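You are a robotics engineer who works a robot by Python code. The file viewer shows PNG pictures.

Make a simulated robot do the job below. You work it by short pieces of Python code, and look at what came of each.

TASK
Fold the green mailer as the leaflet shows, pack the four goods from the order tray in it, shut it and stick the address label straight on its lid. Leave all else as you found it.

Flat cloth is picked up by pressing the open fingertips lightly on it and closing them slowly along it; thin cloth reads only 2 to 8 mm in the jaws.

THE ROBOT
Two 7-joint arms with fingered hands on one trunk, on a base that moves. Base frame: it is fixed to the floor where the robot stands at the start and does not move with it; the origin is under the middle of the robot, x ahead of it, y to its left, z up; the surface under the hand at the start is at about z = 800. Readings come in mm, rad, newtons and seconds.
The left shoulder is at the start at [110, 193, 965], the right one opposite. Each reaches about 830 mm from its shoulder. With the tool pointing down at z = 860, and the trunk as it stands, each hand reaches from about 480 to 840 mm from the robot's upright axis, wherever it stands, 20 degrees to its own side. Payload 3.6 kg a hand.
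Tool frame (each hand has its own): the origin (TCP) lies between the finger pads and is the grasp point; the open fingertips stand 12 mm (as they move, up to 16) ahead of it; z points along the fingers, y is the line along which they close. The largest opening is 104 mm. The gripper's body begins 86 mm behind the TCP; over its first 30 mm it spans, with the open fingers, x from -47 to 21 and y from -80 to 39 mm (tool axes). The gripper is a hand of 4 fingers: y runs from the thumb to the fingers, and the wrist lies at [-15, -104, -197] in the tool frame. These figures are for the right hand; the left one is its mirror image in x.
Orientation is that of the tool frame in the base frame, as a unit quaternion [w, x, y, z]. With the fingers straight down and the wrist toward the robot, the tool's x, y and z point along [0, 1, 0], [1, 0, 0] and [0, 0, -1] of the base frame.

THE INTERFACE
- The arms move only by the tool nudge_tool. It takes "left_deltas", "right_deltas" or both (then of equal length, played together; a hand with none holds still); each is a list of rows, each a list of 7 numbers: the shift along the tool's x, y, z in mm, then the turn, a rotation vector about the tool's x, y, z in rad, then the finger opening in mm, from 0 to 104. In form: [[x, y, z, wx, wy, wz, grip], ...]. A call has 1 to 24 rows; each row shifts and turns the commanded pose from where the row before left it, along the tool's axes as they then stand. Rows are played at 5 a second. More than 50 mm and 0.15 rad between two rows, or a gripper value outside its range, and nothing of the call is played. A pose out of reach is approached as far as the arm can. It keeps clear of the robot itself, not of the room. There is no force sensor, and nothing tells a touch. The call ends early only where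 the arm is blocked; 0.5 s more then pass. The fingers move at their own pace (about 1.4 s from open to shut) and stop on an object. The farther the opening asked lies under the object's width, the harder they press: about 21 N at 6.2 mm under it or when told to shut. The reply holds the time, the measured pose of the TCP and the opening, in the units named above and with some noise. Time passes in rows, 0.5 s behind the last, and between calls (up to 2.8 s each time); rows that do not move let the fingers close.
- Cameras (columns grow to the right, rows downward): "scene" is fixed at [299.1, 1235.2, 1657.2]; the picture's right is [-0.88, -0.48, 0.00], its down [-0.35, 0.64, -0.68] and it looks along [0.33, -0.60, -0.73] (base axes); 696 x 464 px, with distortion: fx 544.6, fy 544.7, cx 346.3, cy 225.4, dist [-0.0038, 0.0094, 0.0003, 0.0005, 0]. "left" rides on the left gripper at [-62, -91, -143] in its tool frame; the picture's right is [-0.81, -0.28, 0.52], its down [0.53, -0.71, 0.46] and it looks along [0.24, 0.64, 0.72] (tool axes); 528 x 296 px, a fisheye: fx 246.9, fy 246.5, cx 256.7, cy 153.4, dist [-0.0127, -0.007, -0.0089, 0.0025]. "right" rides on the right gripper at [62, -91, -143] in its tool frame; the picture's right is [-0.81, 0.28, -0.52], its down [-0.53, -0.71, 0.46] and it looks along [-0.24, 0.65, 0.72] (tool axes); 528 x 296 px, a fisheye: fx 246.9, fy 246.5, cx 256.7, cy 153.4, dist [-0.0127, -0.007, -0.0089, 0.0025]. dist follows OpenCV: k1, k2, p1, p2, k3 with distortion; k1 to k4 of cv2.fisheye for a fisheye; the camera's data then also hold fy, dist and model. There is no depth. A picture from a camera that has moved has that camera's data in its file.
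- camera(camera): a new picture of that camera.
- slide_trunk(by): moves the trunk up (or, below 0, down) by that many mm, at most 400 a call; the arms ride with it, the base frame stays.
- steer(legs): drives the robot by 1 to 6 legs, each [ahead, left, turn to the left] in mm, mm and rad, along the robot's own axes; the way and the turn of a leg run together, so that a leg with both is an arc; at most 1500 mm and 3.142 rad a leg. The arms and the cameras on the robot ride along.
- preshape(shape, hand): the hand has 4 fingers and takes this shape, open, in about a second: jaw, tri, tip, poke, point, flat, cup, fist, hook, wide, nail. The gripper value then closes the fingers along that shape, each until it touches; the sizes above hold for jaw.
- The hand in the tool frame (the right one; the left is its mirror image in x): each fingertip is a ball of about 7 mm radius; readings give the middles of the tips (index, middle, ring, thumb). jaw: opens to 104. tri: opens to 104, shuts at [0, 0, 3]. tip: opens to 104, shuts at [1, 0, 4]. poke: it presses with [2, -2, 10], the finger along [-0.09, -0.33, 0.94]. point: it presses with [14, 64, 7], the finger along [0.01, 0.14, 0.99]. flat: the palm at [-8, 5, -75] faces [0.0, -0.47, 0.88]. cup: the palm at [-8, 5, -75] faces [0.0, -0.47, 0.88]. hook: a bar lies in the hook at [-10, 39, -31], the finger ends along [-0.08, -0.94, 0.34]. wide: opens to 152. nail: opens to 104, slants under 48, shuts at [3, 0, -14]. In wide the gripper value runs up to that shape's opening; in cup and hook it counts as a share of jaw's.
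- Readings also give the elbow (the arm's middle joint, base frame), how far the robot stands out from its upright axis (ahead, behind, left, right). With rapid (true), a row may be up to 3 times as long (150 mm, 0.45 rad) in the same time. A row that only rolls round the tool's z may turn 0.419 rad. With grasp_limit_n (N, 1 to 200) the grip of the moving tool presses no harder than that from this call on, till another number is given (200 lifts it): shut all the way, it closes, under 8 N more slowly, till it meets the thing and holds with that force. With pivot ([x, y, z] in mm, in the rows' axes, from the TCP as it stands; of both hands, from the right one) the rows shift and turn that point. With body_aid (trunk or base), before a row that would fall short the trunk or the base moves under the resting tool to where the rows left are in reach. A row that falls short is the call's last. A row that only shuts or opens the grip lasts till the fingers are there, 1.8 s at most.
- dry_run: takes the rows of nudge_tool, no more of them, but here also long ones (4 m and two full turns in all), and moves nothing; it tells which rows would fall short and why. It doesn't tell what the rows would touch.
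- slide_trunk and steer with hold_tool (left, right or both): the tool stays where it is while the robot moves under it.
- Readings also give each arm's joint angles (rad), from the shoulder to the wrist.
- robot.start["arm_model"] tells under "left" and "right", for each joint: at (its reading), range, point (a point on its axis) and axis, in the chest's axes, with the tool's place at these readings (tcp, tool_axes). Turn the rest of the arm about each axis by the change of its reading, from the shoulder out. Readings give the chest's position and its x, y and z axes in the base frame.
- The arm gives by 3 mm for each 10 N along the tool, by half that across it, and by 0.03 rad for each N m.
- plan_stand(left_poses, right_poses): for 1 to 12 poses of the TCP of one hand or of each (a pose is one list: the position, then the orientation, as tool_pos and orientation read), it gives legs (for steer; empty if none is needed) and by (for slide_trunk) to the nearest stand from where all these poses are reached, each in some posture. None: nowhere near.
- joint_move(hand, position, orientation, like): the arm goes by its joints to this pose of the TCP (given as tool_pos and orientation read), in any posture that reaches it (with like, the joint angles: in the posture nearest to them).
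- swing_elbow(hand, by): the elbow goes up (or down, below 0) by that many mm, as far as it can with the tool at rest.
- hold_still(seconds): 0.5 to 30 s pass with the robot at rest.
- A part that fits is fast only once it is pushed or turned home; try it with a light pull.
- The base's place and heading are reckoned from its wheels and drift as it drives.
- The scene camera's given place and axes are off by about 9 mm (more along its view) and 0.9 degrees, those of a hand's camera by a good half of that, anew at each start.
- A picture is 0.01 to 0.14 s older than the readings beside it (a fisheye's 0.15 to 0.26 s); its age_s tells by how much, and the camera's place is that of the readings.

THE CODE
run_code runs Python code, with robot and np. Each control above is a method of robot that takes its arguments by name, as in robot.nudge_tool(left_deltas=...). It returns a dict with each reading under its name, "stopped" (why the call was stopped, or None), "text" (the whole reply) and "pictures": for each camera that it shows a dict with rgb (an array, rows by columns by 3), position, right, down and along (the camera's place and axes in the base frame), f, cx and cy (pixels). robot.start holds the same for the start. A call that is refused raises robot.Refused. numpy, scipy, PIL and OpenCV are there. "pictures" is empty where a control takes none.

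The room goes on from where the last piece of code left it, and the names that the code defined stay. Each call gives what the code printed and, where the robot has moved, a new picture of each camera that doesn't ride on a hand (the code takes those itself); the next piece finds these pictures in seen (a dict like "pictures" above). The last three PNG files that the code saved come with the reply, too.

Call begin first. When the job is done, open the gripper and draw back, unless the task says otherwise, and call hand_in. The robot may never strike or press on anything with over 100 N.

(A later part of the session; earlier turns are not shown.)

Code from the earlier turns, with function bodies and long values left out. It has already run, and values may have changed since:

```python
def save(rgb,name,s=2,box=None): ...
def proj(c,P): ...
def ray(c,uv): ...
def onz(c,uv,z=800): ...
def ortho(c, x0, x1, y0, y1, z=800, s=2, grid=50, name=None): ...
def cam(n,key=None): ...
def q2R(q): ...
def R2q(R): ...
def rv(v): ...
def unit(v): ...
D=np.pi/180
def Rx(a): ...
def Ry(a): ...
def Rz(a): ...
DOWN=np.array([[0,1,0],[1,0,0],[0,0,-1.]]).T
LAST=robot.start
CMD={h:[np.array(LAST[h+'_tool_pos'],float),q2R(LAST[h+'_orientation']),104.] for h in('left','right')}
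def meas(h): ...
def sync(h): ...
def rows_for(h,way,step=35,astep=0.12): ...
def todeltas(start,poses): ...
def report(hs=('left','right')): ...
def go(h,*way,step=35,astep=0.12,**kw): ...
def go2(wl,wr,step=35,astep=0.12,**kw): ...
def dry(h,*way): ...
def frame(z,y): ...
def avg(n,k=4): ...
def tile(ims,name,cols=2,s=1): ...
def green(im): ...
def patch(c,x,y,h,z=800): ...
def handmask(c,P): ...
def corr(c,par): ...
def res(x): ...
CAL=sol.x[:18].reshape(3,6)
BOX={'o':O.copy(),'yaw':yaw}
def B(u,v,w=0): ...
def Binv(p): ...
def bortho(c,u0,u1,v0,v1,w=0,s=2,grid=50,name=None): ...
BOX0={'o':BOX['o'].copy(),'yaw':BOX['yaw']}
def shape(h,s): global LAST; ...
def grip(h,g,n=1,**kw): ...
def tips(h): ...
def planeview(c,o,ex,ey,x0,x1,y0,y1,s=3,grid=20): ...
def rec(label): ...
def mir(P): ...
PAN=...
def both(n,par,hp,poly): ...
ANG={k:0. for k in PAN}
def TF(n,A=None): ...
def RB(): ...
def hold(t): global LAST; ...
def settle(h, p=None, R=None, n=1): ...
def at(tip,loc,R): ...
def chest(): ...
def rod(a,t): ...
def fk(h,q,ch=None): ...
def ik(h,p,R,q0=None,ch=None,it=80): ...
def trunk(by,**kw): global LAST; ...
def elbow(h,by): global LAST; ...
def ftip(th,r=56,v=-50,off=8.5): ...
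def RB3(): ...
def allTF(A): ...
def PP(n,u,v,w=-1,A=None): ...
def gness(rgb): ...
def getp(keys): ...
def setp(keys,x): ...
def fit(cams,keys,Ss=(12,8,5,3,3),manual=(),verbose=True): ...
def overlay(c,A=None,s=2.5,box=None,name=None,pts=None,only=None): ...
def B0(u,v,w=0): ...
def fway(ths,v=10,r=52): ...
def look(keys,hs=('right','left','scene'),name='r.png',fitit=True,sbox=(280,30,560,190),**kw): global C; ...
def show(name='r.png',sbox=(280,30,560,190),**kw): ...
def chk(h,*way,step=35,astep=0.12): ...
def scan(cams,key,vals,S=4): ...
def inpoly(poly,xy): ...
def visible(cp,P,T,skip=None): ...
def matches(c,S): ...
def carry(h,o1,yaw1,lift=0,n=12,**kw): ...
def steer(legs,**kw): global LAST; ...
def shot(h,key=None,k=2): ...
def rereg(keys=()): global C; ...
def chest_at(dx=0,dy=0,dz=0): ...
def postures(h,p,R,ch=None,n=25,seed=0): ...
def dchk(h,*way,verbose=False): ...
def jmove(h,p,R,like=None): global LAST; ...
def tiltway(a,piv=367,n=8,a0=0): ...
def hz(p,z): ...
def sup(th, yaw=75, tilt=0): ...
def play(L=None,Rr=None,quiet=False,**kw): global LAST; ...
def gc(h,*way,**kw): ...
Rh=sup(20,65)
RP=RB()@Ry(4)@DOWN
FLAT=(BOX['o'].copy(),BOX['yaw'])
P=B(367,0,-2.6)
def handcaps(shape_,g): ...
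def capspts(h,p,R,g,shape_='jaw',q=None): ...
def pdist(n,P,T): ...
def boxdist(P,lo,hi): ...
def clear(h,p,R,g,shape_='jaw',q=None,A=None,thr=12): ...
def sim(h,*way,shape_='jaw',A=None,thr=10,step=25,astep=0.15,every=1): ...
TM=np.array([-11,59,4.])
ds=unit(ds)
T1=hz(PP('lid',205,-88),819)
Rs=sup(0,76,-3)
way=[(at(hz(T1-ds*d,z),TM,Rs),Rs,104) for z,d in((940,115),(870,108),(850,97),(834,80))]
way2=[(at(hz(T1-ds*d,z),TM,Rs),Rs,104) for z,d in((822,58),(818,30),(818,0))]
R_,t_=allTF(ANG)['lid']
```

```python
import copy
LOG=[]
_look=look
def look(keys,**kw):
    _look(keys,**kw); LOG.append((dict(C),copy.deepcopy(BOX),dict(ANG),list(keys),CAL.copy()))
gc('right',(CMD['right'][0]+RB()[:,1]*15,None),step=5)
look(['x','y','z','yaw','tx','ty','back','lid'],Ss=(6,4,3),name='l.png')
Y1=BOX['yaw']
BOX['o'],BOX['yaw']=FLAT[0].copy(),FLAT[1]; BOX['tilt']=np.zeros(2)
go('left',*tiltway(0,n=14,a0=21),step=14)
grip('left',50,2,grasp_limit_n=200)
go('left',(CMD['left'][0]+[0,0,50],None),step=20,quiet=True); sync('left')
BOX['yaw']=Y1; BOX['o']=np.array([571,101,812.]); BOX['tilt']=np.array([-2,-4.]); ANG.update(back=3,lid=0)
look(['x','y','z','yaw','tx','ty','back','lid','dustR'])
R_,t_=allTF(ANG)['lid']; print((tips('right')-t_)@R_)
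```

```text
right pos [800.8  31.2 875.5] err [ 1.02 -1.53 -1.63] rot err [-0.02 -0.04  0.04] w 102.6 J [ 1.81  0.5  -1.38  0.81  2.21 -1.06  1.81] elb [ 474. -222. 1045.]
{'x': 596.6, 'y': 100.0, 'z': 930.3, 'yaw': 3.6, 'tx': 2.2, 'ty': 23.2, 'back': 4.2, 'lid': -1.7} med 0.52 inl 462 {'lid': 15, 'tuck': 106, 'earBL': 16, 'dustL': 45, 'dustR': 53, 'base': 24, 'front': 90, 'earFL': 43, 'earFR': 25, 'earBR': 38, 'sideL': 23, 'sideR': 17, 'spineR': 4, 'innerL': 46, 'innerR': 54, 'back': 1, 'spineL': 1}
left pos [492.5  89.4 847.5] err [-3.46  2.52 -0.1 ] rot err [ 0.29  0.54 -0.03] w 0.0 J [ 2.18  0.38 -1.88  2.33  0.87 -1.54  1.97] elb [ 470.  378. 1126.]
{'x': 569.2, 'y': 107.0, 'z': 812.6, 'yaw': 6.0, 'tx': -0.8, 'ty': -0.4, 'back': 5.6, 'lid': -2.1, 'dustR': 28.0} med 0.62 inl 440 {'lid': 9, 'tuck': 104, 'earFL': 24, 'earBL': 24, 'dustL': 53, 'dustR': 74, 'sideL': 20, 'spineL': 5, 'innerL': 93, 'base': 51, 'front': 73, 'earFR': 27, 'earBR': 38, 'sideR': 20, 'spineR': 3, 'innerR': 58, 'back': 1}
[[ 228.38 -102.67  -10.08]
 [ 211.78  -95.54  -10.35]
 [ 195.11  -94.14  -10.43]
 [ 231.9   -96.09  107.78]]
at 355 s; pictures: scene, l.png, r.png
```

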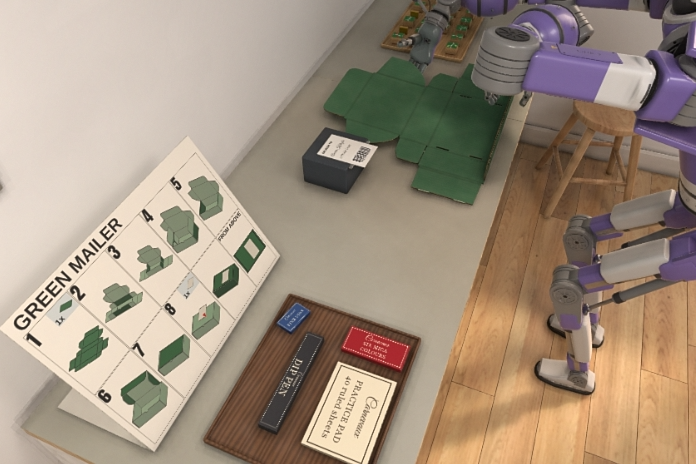

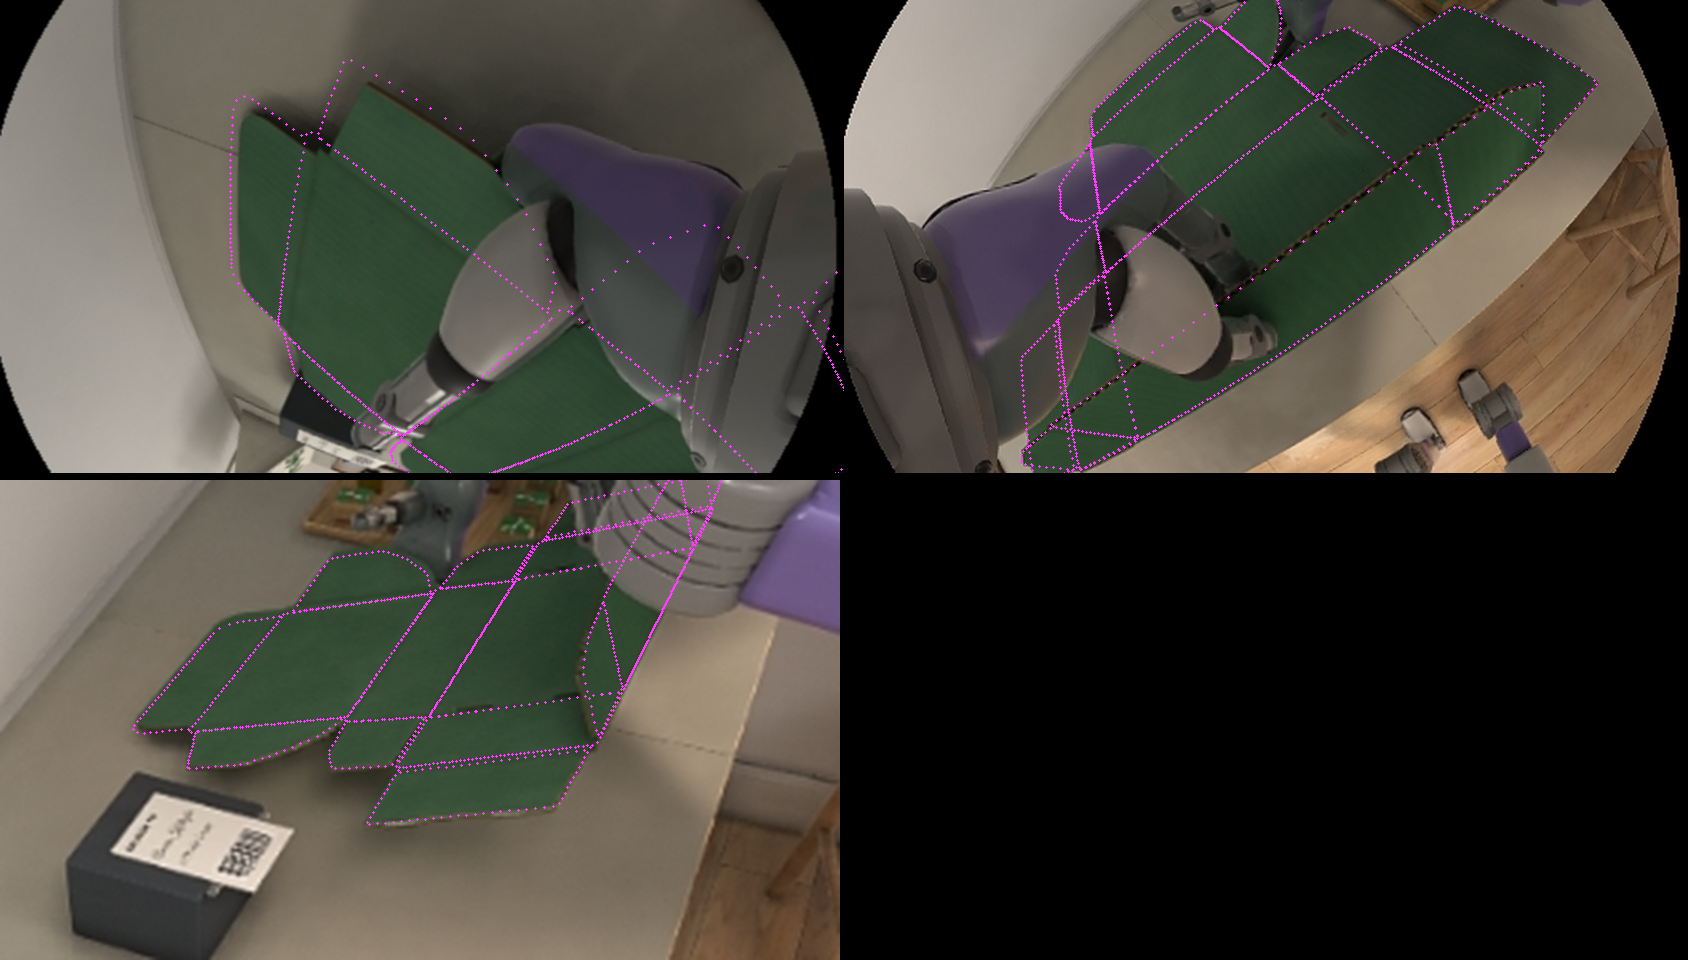

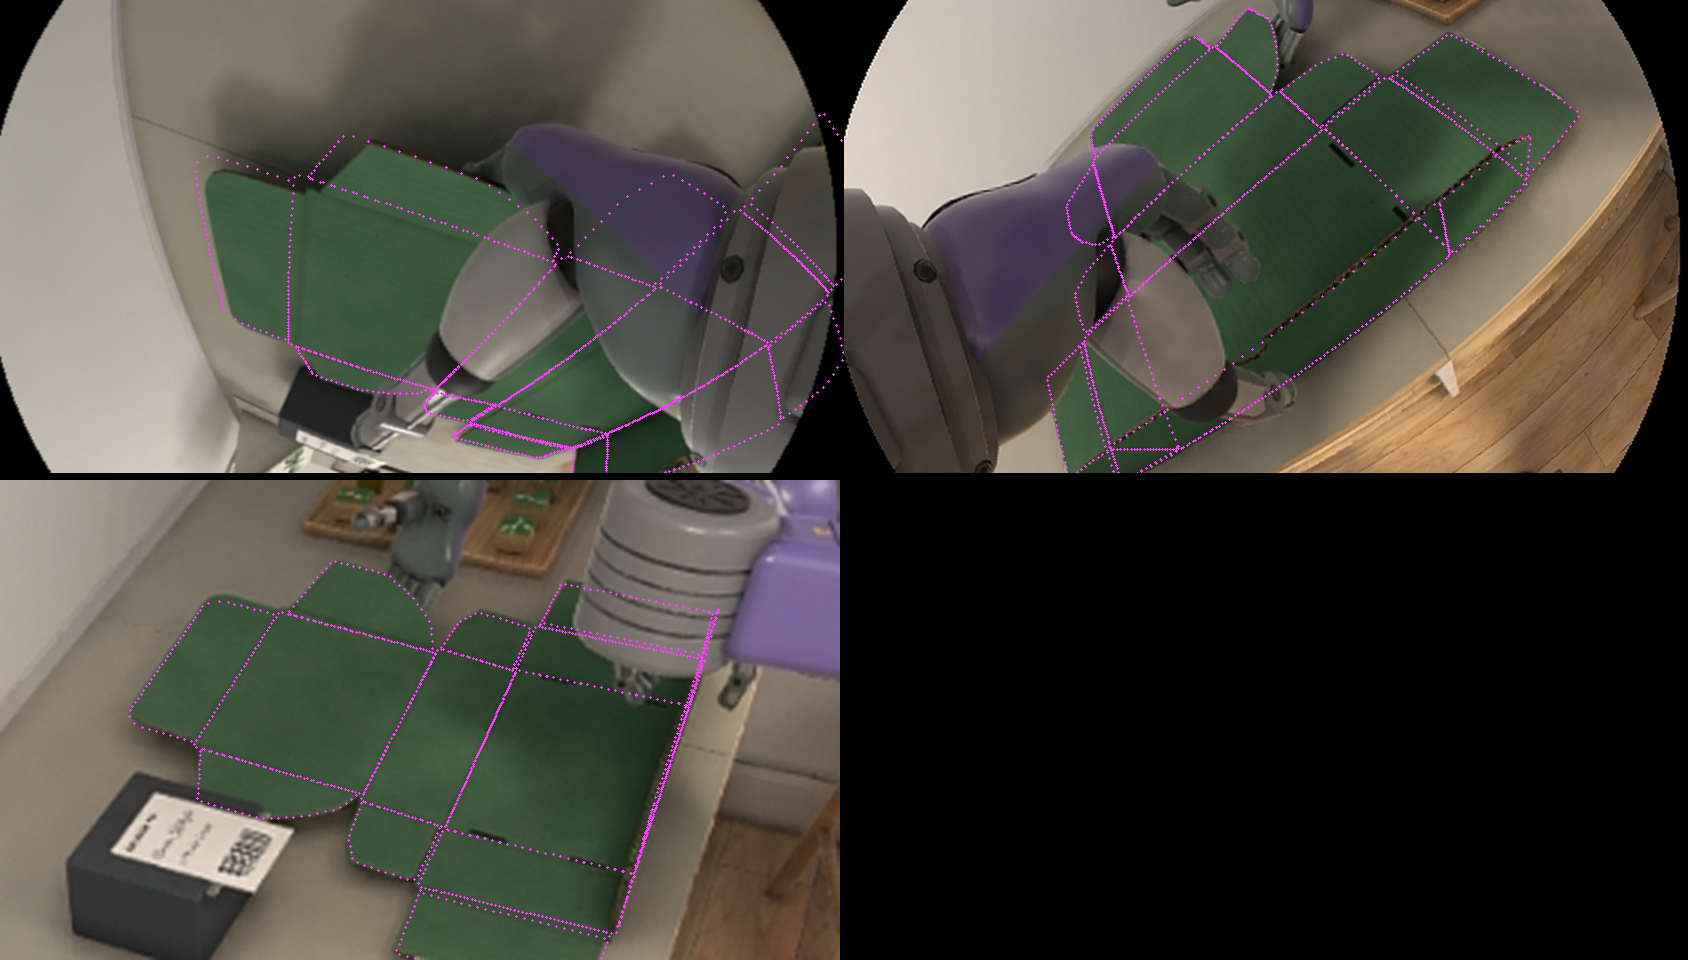

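```python
BOX['tilt']=np.zeros(2); BOX['o'][2]=802.6; ANG.update(back=10,lid=-3)
RL=RB()@Ry(-14)@Rz(-80)@DOWN
w=[(B(-30,10,125),RB()@Rz(-35)@DOWN,90),(B(-25,15,110),RL),(B(-15,15,40),RL)]
sim('left',*w,(B(-12,15,11),RL)); assert dchk('left',*w,(B(-12,15,5),RL))
go('left',*w,quiet=True); settle('left'); go('left',(B(-12,15,4.5),RL),step=6); print(Binv(tips('left')))
look(['x','y','yaw','back','lid','dustR'],Ss=(8,5,3,3))
R_,t_=allTF(ANG)['lid']; print((tips('right')-t_)@R_, Binv(tips('right')))
def bpose(th,r=135,v=-90,n=10):
    t=th*D; hr=min(th,60+(th-60)*0.4) if th>60 else th
    R=sup(hr,76+min(th,60)/60*10,-3)
    return at(B(77+r*np.cos(t)+n*np.sin(t),v,-1+r*np.sin(t)-n*np.cos(t)),TM,R),R
q=np.array(LAST['right_joint angles']); ql=np.array(LAST['left_joint angles'])
for th in(15,30,45,60,75,90,100,110):
    p,R=bpose(th); q,e,a,_=ik('right',p,R,q); A=dict(ANG,back=th+7,lid=-14)
    print(th,round(e,1),q,clear('right',p,R,104,q=q,A=A,thr=6),clear('left',*meas('left'),90,q=ql,A=A,thr=6))
```

```text
left end q [ 2.13  0.75 -2.    2.12  0.89 -0.56  0.3 ] clear {('base', 'tt'): (-1, 14), ('base', 't0'): (1, 14), ('table', 'tt'): (1, 14), ('table', 't0'): (4, 14), ('base', 't1'): (5, 14), ('table', 't1'): (8, 14)}
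left pos [551.8 116.4 813.9] err [-3.94 -4.29  6.8 ] rot err [ 0.85  0.2  -0.23] w 89.5 J [ 2.11  0.73 -2.    2.12  0.88 -0.58  0.31] elb [ 418.  474. 1115.]
[[-12.21 -41.     7.47]
 [  2.76 -38.52  10.69]
 [ 18.44 -36.99  19.23]
 [-23.86  64.34   6.8 ]]
{'x': 567.4, 'y': 116.4, 'yaw': 5.1, 'back': 17.0, 'lid': -8.3, 'dustR': 21.4} med 0.85 inl 267 {'lid': 8, 'tuck': 72, 'earBL': 24, 'dustL': 55, 'dustR': 45, 'sideL': 13, 'spineL': 3, 'innerL': 56, 'innerR': 55, 'base': 6, 'front': 55, 'earFR': 26, 'earBR': 19, 'sideR': 13, 'earFL': 12, 'spineR': 1}
[[ 232.06 -108.92  -18.92]
 [ 215.39 -102.01  -17.94]
 [ 197.6  -100.56  -17.21]
 [ 245.02 -100.65   98.17]] [[ 230.64 -108.92   15.11]
 [ 214.01 -102.01   13.55]
 [ 196.31 -100.56   11.56]
 [ 225.66 -100.65  132.8 ]]
15 0.0 [ 1.73  0.62 -1.35  1.08  2.16 -0.85  1.66] {('lid', 't1'): -1, ('lid', 'f2'): -1, ('lid', 't0'): -3, ('lid', 't2'): 0, ('lid', 'f1'): -3, ('lid', 'f0'): -4, ('dustR', 'palm'): -3, ('dustR', 't1'): -1, ('dustR', 'f2'): -3, ('dustR', 't0'): -3, ('dustR', 't2'): 1, ('dustR', 'f1'): -6, ('dustR', 'f0'): -6} {('base', 't0'): 1, ('base', 'tt'): 0, ('base', 't1'): 5, ('table', 't0'): 3, ('table', 'tt'): 2}
30 0.0 [ 1.68  0.76 -1.31  1.36  2.09 -0.65  1.56] {('lid', 't1'): -2, ('lid', 'f2'): -1, ('lid', 't0'): -3, ('lid', 't2'): 0, ('lid', 'f1'): -3, ('lid', 'f0'): -4, ('dustR', 'palm'): -4, ('dustR', 't1'): -1, ('dustR', 'f2'): -4, ('dustR', 't0'): -3, ('dustR', 't2'): 0, ('dustR', 'f1'): -6, ('dustR', 'f0'): -7} {('base', 't0'): 1, ('base', 'tt'): 0, ('base', 't1'): 5, ('table', 't0'): 3, ('table', 'tt'): 2}
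45 0.1 [ 1.61  0.89 -1.26  1.6   2.03 -0.46  1.42] {('lid', 't1'): -2, ('lid', 'f2'): -1, ('lid', 't0'): -4, ('lid', 't2'): 0, ('lid', 'f1'): -3, ('lid', 'f0'): -5, ('dustR', 'palm'): -5, ('dustR', 't1'): -1, ('dustR', 'f2'): -4, ('dustR', 't0'): -4, ('dustR', 't2'): 0, ('dustR', 'f1'): -6, ('dustR', 'f0'): -8} {('base', 't0'): 1, ('base', 'tt'): 0, ('base', 't1'): 5, ('table', 't0'): 3, ('table', 'tt'): 2}
60 0.0 [ 1.47  0.98 -1.18  1.78  2.   -0.29  1.19] {('lid', 't1'): -2, ('lid', 'f2'): -1, ('lid', 't0'): -4, ('lid', 't2'): 0, ('lid', 'f1'): -3, ('lid', 'f0'): -5, ('dustR', 'palm'): -6, ('dustR', 't1'): -2, ('dustR', 'f2'): -4, ('dustR', 't0'): -4, ('dustR', 't2'): 0, ('dustR', 'f1'): -6, ('dustR', 'f0'): -9} {('base', 't0'): 1, ('base', 'tt'): 0, ('base', 't1'): 5, ('table', 't0'): 3, ('table', 'tt'): 2}
75 0.1 [ 1.4   1.07 -1.15  1.94  1.97 -0.17  1.14] {('lid', 't1'): -2, ('lid', 'f2'): -4, ('lid', 't0'): -1, ('lid', 't2'): -3, ('lid', 'f1'): -3, ('lid', 'f0'): -2, ('dustR', 'palm'): -6, ('dustR', 't1'): -2, ('dustR', 'f2'): -7, ('dustR', 't0'): -1, ('dustR', 't2'): -3, ('dustR', 'f1'): -8, ('dustR', 'f0'): -7} {('base', 't0'): 1, ('base', 'tt'): 0, ('base', 't1'): 5, ('table', 't0'): 3, ('table', 'tt'): 2}
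90 0.1 [ 1.2   1.13 -1.02  2.07  1.98 -0.09  0.99] {('lid', 't1'): -2, ('lid', 'f2'): -6, ('lid', 't0'): 1, ('lid', 't2'): -5, ('lid', 'f1'): -4, ('lid', 'f0'): 0, ('dustR', 'palm'): -7, ('dustR', 't1'): -2, ('dustR', 'f2'): -10, ('dustR', 't0'): 1, ('dustR', 't2'): -5, ('dustR', 'f1'): -8, ('dustR', 'f0'): -5} {('base', 't0'): 1, ('base', 'tt'): 0, ('base', 't1'): 5, ('table', 't0'): 3, ('table', 'tt'): 2}
100 0.1 [ 0.94  1.12 -0.8   2.14  2.   -0.09  0.83] {('lid', 't1'): -2, ('lid', 'f2'): -8, ('lid', 't0'): 3, ('lid', 't2'): -7, ('lid', 'f1'): -4, ('lid', 'f0'): 1, ('dustR', 'palm'): -7, ('dustR', 't1'): -2, ('dustR', 'f2'): -10, ('dustR', 't0'): 3, ('dustR', 't2'): -7, ('dustR', 'f1'): -8, ('dustR', 'f0'): -3} {('base', 't0'): 1, ('base', 'tt'): 0, ('base', 't1'): 5, ('table', 't0'): 3, ('table', 'tt'): 2}
110 0.0 [ 0.66  1.04 -0.54  2.18  2.03 -0.14  0.64] {('lid', 't1'): -2, ('lid', 'f2'): -9, ('lid', 't0'): 5, ('lid', 't2'): -8, ('lid', 'f1'): -4, ('lid', 'f0'): 3, ('dustR', 'palm'): -7, ('dustR', 't1'): -2, ('dustR', 'f2'): -10, ('dustR', 't0'): 5, ('dustR', 't2'): -8, ('dustR', 'f1'): -7, ('dustR', 'f0'): -1} {('base', 't0'): 1, ('base', 'tt'): 0, ('base', 't1'): 5, ('table', 't0'): 3, ('table', 'tt'): 2}
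at 361 s; pictures: scene, r.png
```

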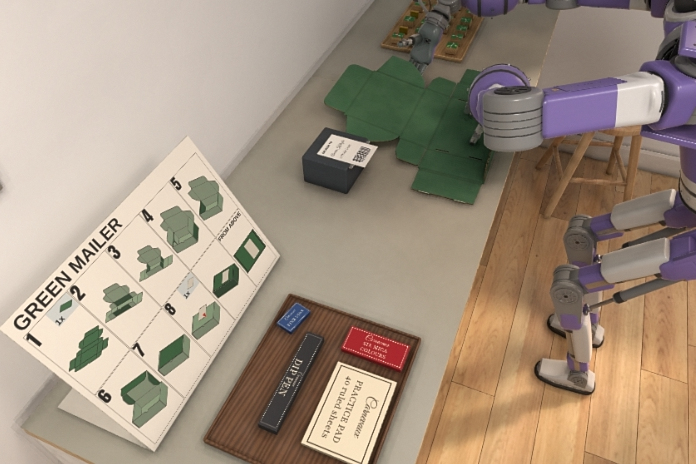

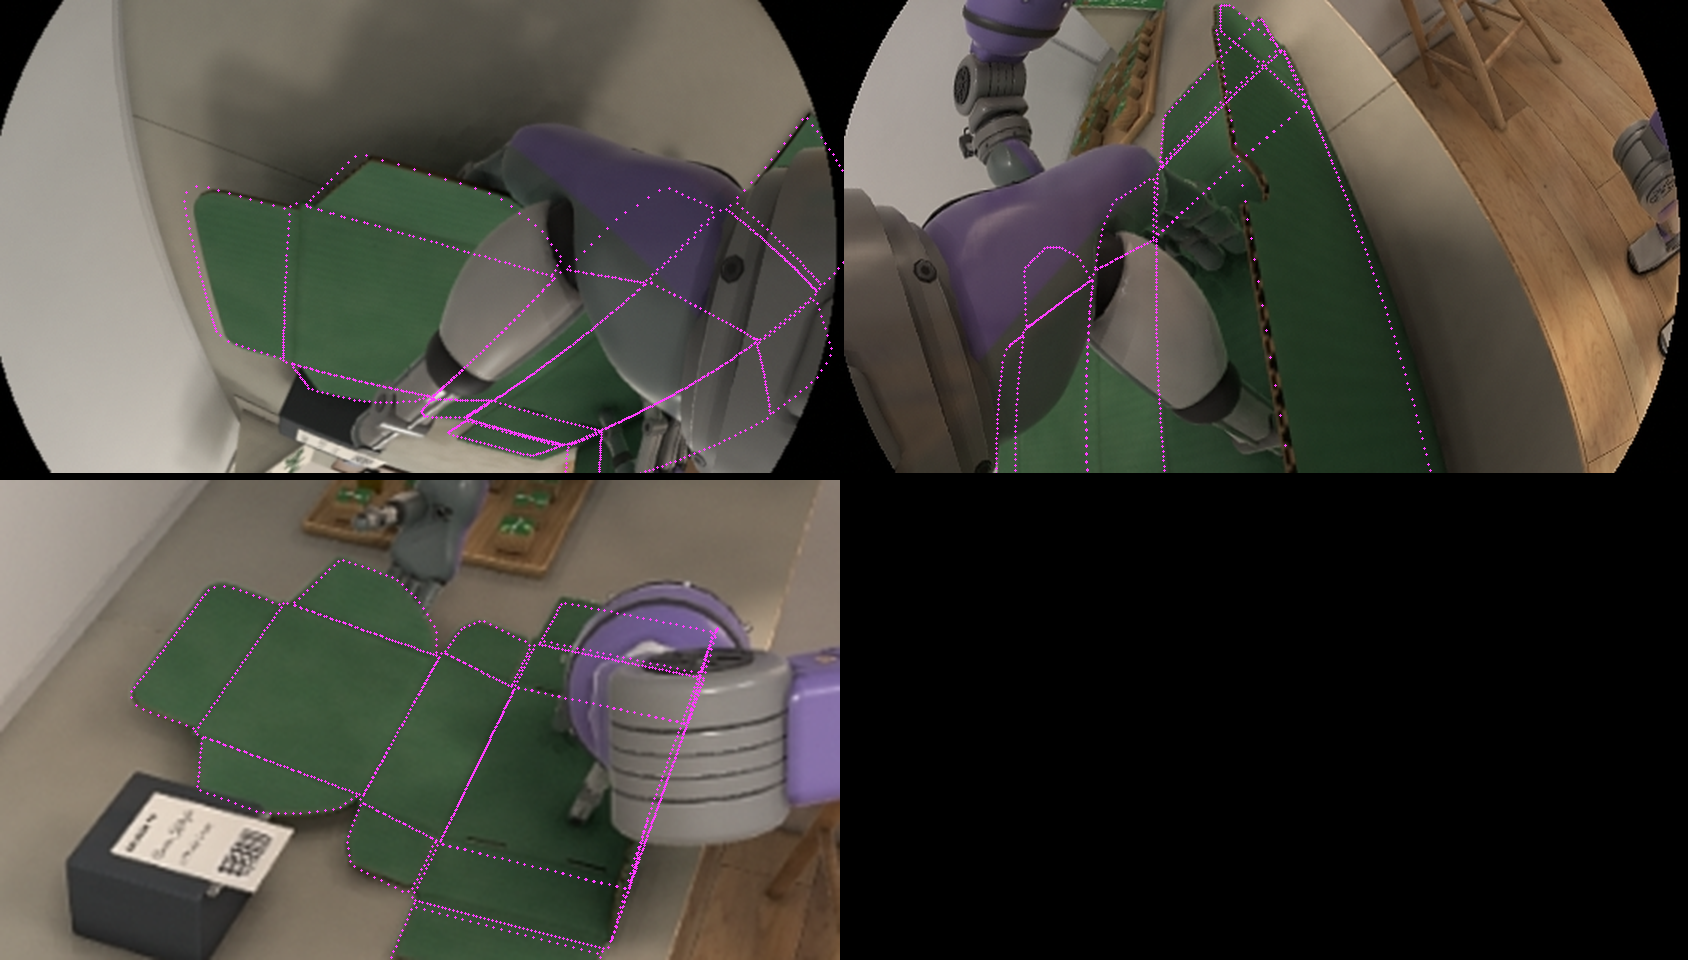

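```python
def bpose(th,r=135,v=-88,n=10):
    t=th*D; hr=min(th,65+(th-65)*0.45) if th>65 else th
    R=sup(hr,76+min(th,60)/60*10,np.interp(th,[10,30],[-3,12]))
    return at(B(77+r*np.cos(t)+n*np.sin(t),v,-1+r*np.sin(t)-n*np.cos(t)),TM,R),R
w=[bpose(14,v=-97),bpose(20,v=-92),bpose(26),bpose(35),bpose(45),bpose(55)]
sim('right',*w,thr=8,A=dict(ANG,back=62,lid=-14)); gc('right',*w,step=8,astep=0.06)
ANG.update(back=62,lid=-14)
look(['x','y','yaw','back','lid','dustR','tuck'],Ss=(12,8,5,3,3))
R_,t_=allTF(ANG)['lid']; print((tips('right')-t_)@R_)
```

```text
right end q [ 1.34  0.79 -0.9   1.41  2.38 -0.77  0.75] clear {('dustR', 'th'): (-15, 4), ('dustR', 'tt'): (-8, 2), ('lid', 'tt'): (0, 1), ('lid', 't0'): (0, 9), ('lid', 'f0'): (0, 9), ('dustR', 'f0'): (0, 9), ('dustR', 't0'): (1, 9), ('lid', 't1'): (2, 9), ('lid', 'f1'): (2, 9), ('dustR', 'f1'): (2, 9), ('dustR', 't1'): (3, 9), ('lid', 'f2'): (4, 9), ('dustR', 'f2'): (4, 9), ('lid', 't2'): (5, 9), ('dustR', 't2'): (5, 9), ('lid', 'th'): (7, 1)}
right pos [699.7  21.3 946.5] err [ 1.85 -1.34 -0.44] rot err [-0.05  0.17 -0.01] w 100.6 J [ 1.33  0.78 -0.88  1.4   2.37 -0.78  0.76] elb [ 384. -306.  974.]
{'x': 570.4, 'y': 116.6, 'yaw': 6.0, 'back': 60.9, 'lid': 0.2, 'dustR': 14.9, 'tuck': -8.1} med 1.15 inl 224 {'lid': 8, 'tuck': 91, 'earBL': 22, 'dustL': 64, 'dustR': 58, 'innerL': 48, 'base': 11, 'front': 56, 'earFR': 29, 'sideR': 13, 'innerR': 52, 'back': 1, 'earFL': 17, 'earBR': 11, 'sideL': 15, 'spineL': 2}
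[[ 226.05  -94.14  -15.91]
 [ 208.1   -92.09  -23.  ]
 [ 191.14  -94.25  -21.91]
 [ 229.49 -117.55   92.12]]
at 366 s; pictures: scene, r.png
```

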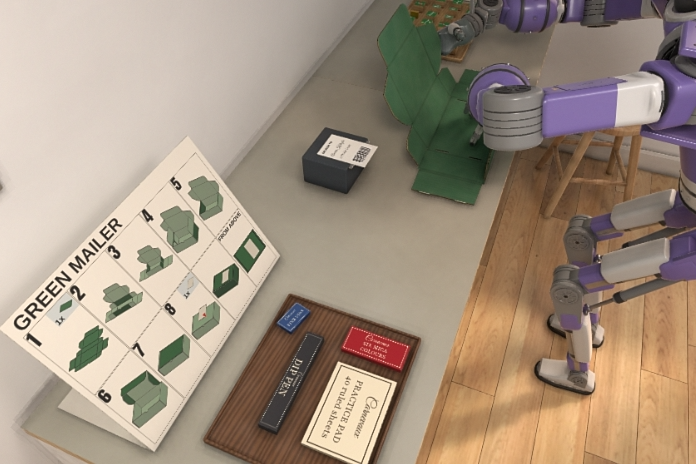

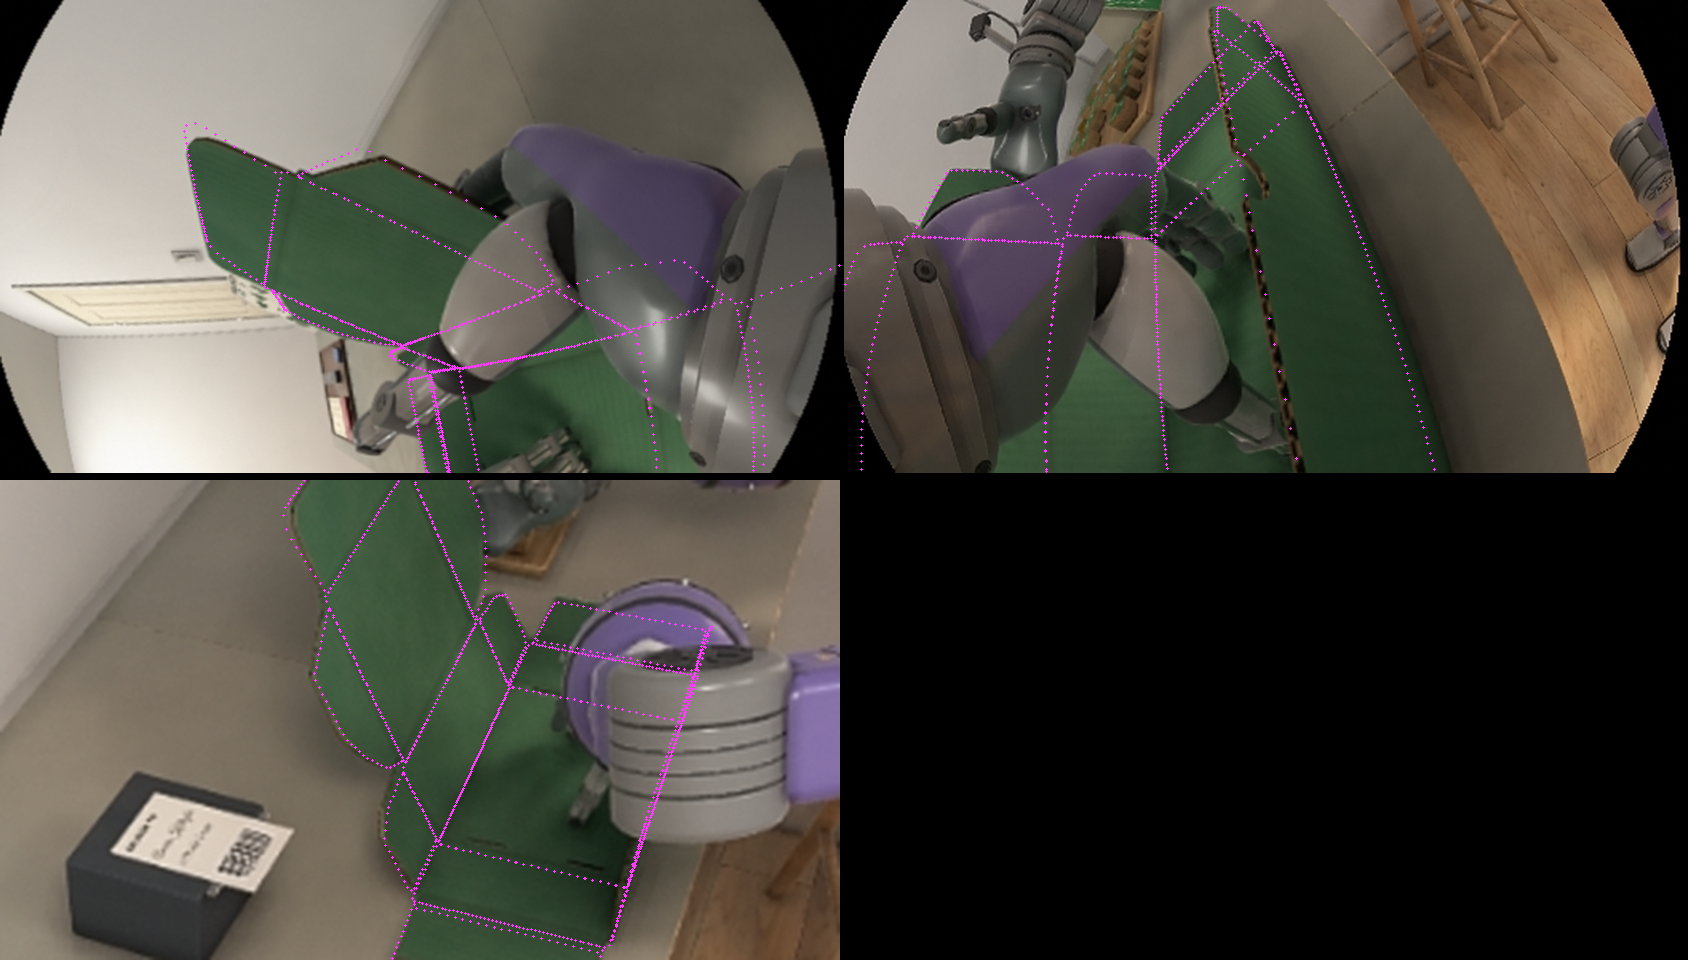

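```python
ql=np.array(LAST['left_joint angles'])
for b in(100,110,118,122): print(b,clear('left',*meas('left'),90,q=ql,A=dict(ANG,back=b,lid=0,tuck=0),thr=25))
for th in(80,95,110):
    p,R=bpose(th); q,e,a,_=ik('right',p,R); P,r,nm=capspts('right',p,R,104,q=q); P2,r2,nm2=capspts('left',*meas('left'),90,q=ql)
    d=np.linalg.norm(P[:,None]-P2[None],axis=2)-r[:,None]-r2[None]; i,j=np.unravel_index(d.argmin(),d.shape); print(th,d.min().round(),nm[i],nm2[j],{k:v for k,v in clear('right',p,R,104,q=q,A=dict(ANG,back=th+6,lid=0),thr=15).items() if k[0] not in('lid','dustR')})
```

```text
100 {('base', 'th'): 18, ('base', 't1'): 4, ('base', 'f2'): 25, ('base', 't0'): 0, ('base', 't2'): 11, ('base', 'f1'): 18, ('base', 'f0'): 14, ('base', 'tt'): -1, ('front', 'th'): 20, ('table', 'th'): 21, ('table', 't1'): 6, ('table', 't0'): 2, ('table', 't2'): 13, ('table', 'f1'): 21, ('table', 'f0'): 16, ('table', 'tt'): 2}
110 {('base', 'th'): 18, ('base', 't1'): 4, ('base', 'f2'): 25, ('base', 't0'): 0, ('base', 't2'): 11, ('base', 'f1'): 18, ('base', 'f0'): 14, ('base', 'tt'): -1, ('front', 'th'): 20, ('lid', 'fore'): 22, ('tuck', 'fore'): 19, ('dustL', 'fore'): 24, ('table', 'th'): 21, ('table', 't1'): 6, ('table', 't0'): 2, ('table', 't2'): 13, ('table', 'f1'): 21, ('table', 'f0'): 16, ('table', 'tt'): 2}
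118 {('base', 'th'): 18, ('base', 't1'): 4, ('base', 'f2'): 25, ('base', 't0'): 0, ('base', 't2'): 11, ('base', 'f1'): 18, ('base', 'f0'): 14, ('base', 'tt'): -1, ('front', 'th'): 20, ('lid', 'palm'): 13, ('lid', 'fore'): -6, ('lid', 'f2'): 18, ('lid', 'wrist'): -4, ('tuck', 'fore'): -15, ('tuck', 'wrist'): -8, ('dustL', 'fore'): -1, ('dustL', 'wrist'): 1, ('table', 'th'): 21, ('table', 't1'): 6, ('table', 't0'): 2, ('table', 't2'): 13, ('table', 'f1'): 21, ('table', 'f0'): 16, ('table', 'tt'): 2}
122 {('base', 'th'): 18, ('base', 't1'): 4, ('base', 'f2'): 25, ('base', 't0'): 0, ('base', 't2'): 11, ('base', 'f1'): 18, ('base', 'f0'): 14, ('base', 'tt'): -1, ('front', 'th'): 20, ('back', 'f2'): 21, ('lid', 'fore'): -16, ('lid', 'palm'): 5, ('lid', 'f2'): 9, ('lid', 'f1'): 25, ('lid', 'wrist'): -20, ('tuck', 'fore'): -32, ('tuck', 'wrist'): -25, ('dustL', 'fore'): -9, ('dustL', 'wrist'): -11, ('table', 'th'): 21, ('table', 't1'): 6, ('table', 't0'): 2, ('table', 't2'): 13, ('table', 'f1'): 21, ('table', 'f0'): 16, ('table', 'tt'): 2}
80 101.0 tt palm {}
95 85.0 t2 f2 {}
110 63.0 t2 f2 {}
at 366 s; pictures: none, as the robot has not moved
```

```python
t=tips('left'); ax=unit(t[3]-t[0]); Rr=rv(-ax*12*D); c0=(t[0]+t[3])/2+(CMD['left'][0]-meas('left')[0])
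pl=c0+Rr@(CMD['left'][0]-c0)+[0,0,0.5]; Rl=Rr@CMD['left'][1]; print(Binv(pl),Binv(pl+Rl@np.array([15,-104,-197.])))
q=ik('left',pl,Rl)[0]; print({k:v for k,v in clear('left',pl,Rl,90,q=q,A=dict(ANG,back=120,lid=0,tuck=0),thr=20).items() if k[0] not in('base','table')})
gc('left',(pl,Rl),astep=0.04); print(Binv(tips('left')))
gc('right',*[bpose(t) for t in(65,75,85,98)],step=8,astep=0.06)
ANG.update(back=104,lid=0,tuck=0)
SB=(280,0,560,160)
look(['x','y','yaw','back','lid','dustR','tuck'],Ss=(12,8,5,3,3),sbox=SB)
R_,t_=allTF(ANG)['lid']; print((tips('right')-t_)@R_)
```

```text
[-15.     5.49   5.33] [-104.17  106.13  183.58]
{('front', 'palm'): 11, ('front', 'f0'): 19, ('front', 'th'): 3, ('tuck', 'fore'): 19}
left pos [550.9 118.  814.6] err [-4.01 -2.5   6.67] rot err [1.41 0.38 0.27] w 89.4 J [ 1.97  0.75 -1.91  2.23  0.5  -0.78  0.43] elb [ 408.  477. 1082.]
[[-14.06 -48.56   7.34]
 [ -0.09 -46.2   13.63]
 [ 13.51 -44.98  25.24]
 [-26.01  55.73   7.81]]
right pos [596.2  12.1 957.1] err [ 1.03 -1.63  0.71] rot err [-0.38 -0.11 -0.06] w 100.3 J [ 0.92  0.92 -0.58  1.8   2.46 -0.65  0.26] elb [ 298. -345.  946.]
{'x': 566.7, 'y': 110.9, 'yaw': 6.9, 'back': 91.3, 'lid': 12.8, 'dustR': 21.1, 'tuck': -7.7} med 0.73 inl 312 {'lid': 51, 'tuck': 65, 'earBL': 24, 'dustL': 58, 'dustR': 80, 'innerL': 41, 'base': 1, 'front': 62, 'earFR': 25, 'earBR': 3, 'sideR': 14, 'spineR': 2, 'innerR': 36, 'back': 42, 'earFL': 2, 'sideL': 10, 'spineL': 2}
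[[ 232.    -87.39   -9.22]
 [ 211.43  -85.88  -13.01]
 [ 194.71  -88.22   -7.07]
 [ 267.81 -110.66   89.79]]
at 371 s; pictures: scene, r.png
```

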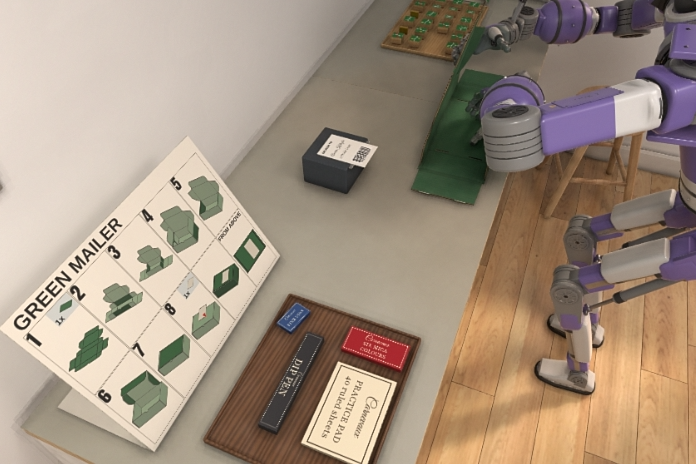

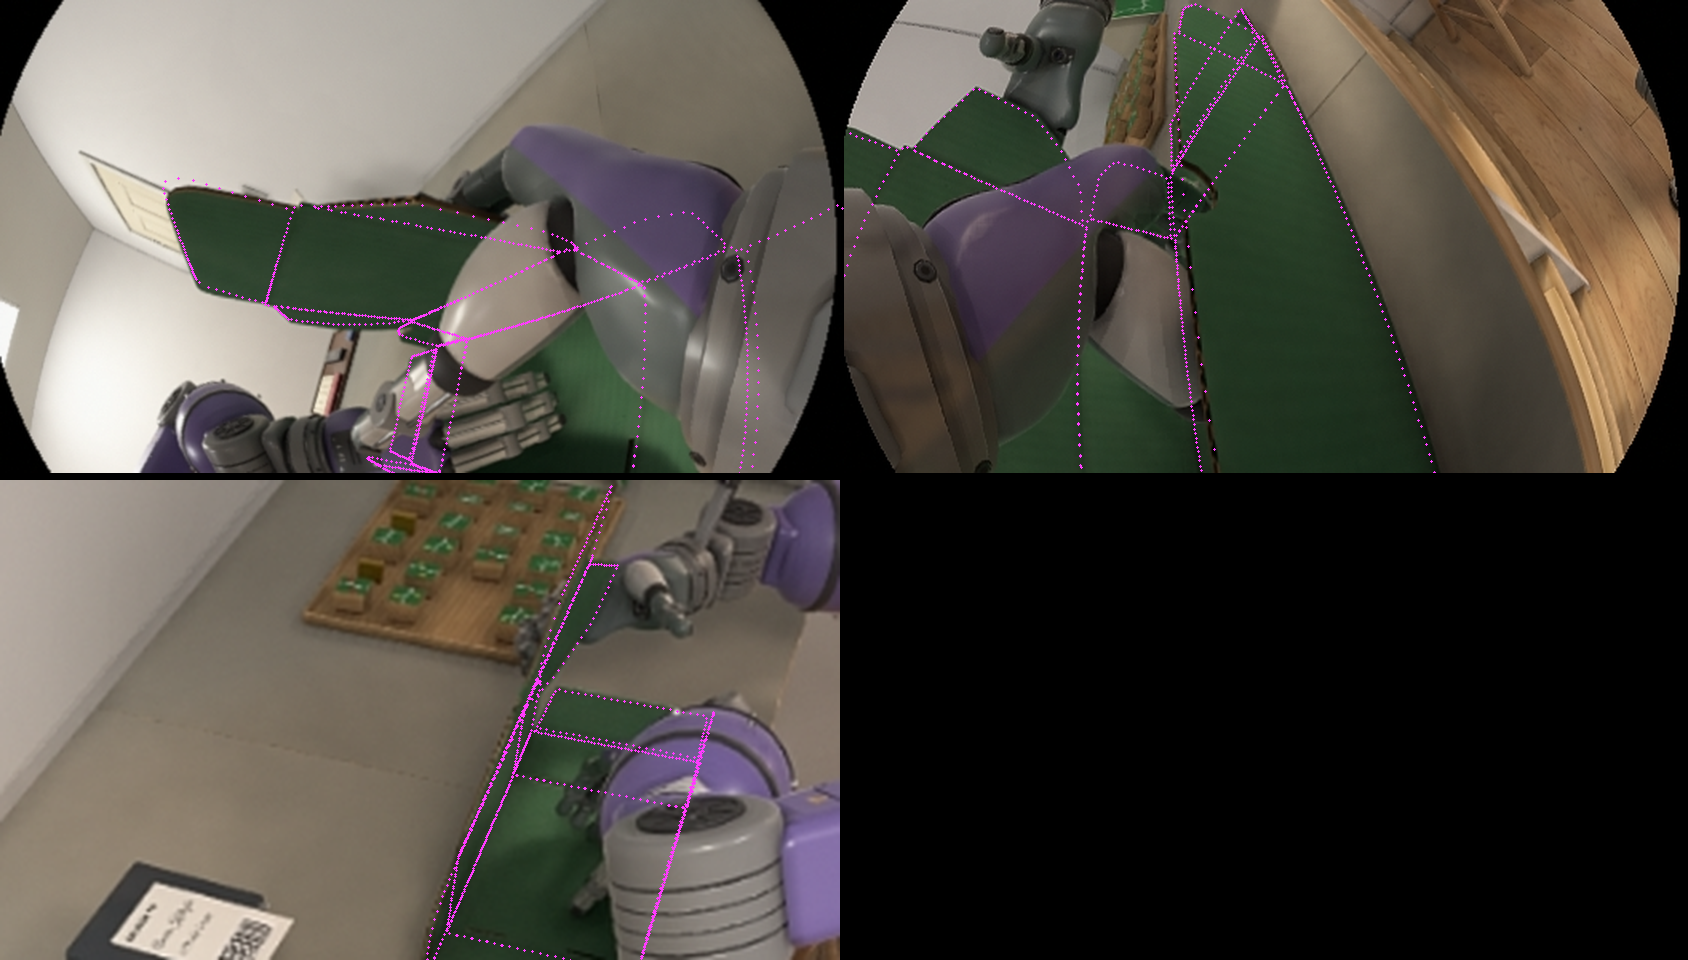

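```python
def bpose2(th,r=100,v=-92,n=12):
    t=th*D; hr=min(th,65+(th-65)*0.55) if th>65 else th
    R=sup(hr,88,24)
    return at(B(77+r*np.cos(t)+n*np.sin(t),v,-1+r*np.sin(t)-n*np.cos(t)),TM,R),R
q=np.array(LAST['right_joint angles'])
for th in(60,80,100,115,120):
    p,R=bpose2(th); q,e,a,_=ik('right',p,R,q); print(th,round(e,1),q,clear('right',p,R,104,q=q,A=dict(ANG,back=th,lid=4),thr=8))
w=[bpose(85),bpose(70),bpose(56),bpose2(56)]
gc('right',*w,step=10,astep=0.08)
ANG.update(back=64,lid=0,tuck=0)
look(['x','y','yaw','back','lid'],Ss=(12,8,5,3,3),sbox=SB)
```

```text
60 0.1 [ 1.33  0.64 -0.81  1.06  2.47 -1.2   0.43] {('lid', 't0'): 6, ('lid', 't2'): 5, ('lid', 't1'): 5, ('lid', 'f1'): 8, ('dustR', 't2'): 8, ('dustR', 'f1'): 8}
80 0.1 [ 1.19  0.72 -0.72  1.27  2.49 -1.13  0.23] {('back', 't2'): 7, ('lid', 't2'): 3, ('lid', 't1'): 5, ('lid', 'f2'): 6, ('lid', 'f1'): 8, ('dustR', 't2'): 6, ('dustR', 'f2'): 6, ('dustR', 'f1'): 8}
100 0.0 [ 1.05  0.77 -0.64  1.43  2.51 -1.09  0.03] {('back', 't2'): 5, ('back', 'f2'): 6, ('lid', 't2'): 1, ('lid', 't1'): 5, ('lid', 'f2'): 4, ('lid', 'f1'): 8, ('earBR', 'f2'): 7, ('dustR', 't2'): 3, ('dustR', 't1'): 8, ('dustR', 'f2'): 4, ('dustR', 'f1'): 8}
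115 0.0 [ 0.94  0.79 -0.58  1.5   2.53 -1.09 -0.15] {('back', 't2'): 5, ('back', 'f2'): 4, ('lid', 't2'): -1, ('lid', 't1'): 5, ('lid', 'f2'): 2, ('lid', 'f1'): 7, ('earBR', 't2'): 7, ('earBR', 'f2'): 6, ('dustR', 't2'): 1, ('dustR', 't1'): 8, ('dustR', 'f2'): 2, ('dustR', 'f1'): 7}
120 0.1 [ 0.9   0.79 -0.55  1.51  2.53 -1.09 -0.21] {('back', 't2'): 4, ('back', 'f2'): 4, ('lid', 't2'): -2, ('lid', 't1'): 5, ('lid', 'f2'): 1, ('lid', 'f1'): 7, ('earBR', 'palm'): 8, ('earBR', 't2'): 7, ('earBR', 'f2'): 5, ('dustR', 't2'): 1, ('dustR', 't1'): 8, ('dustR', 'f2'): 1, ('dustR', 'f1'): 7}
right pos [685.8   0.7 915.3] err [ 0.32 -3.64 -0.04] rot err [-0.15 -0.13  0.22] w 101.1 J [ 1.36  0.62 -0.82  0.99  2.45 -1.24  0.48] elb [ 410. -265.  958.]
{'x': 567.6, 'y': 103.4, 'yaw': 6.8, 'back': 47.8, 'lid': 25.9} med 0.65 inl 185 {'back': 2, 'earFL': 9, 'earBL': 31, 'dustL': 19, 'dustR': 22, 'innerL': 62, 'base': 1, 'front': 65, 'earFR': 23, 'earBR': 12, 'sideR': 16, 'spineR': 2, 'innerR': 41, 'lid': 1, 'tuck': 7, 'sideL': 4, 'spineL': 2}
at 375 s; pictures: scene, r.png
```

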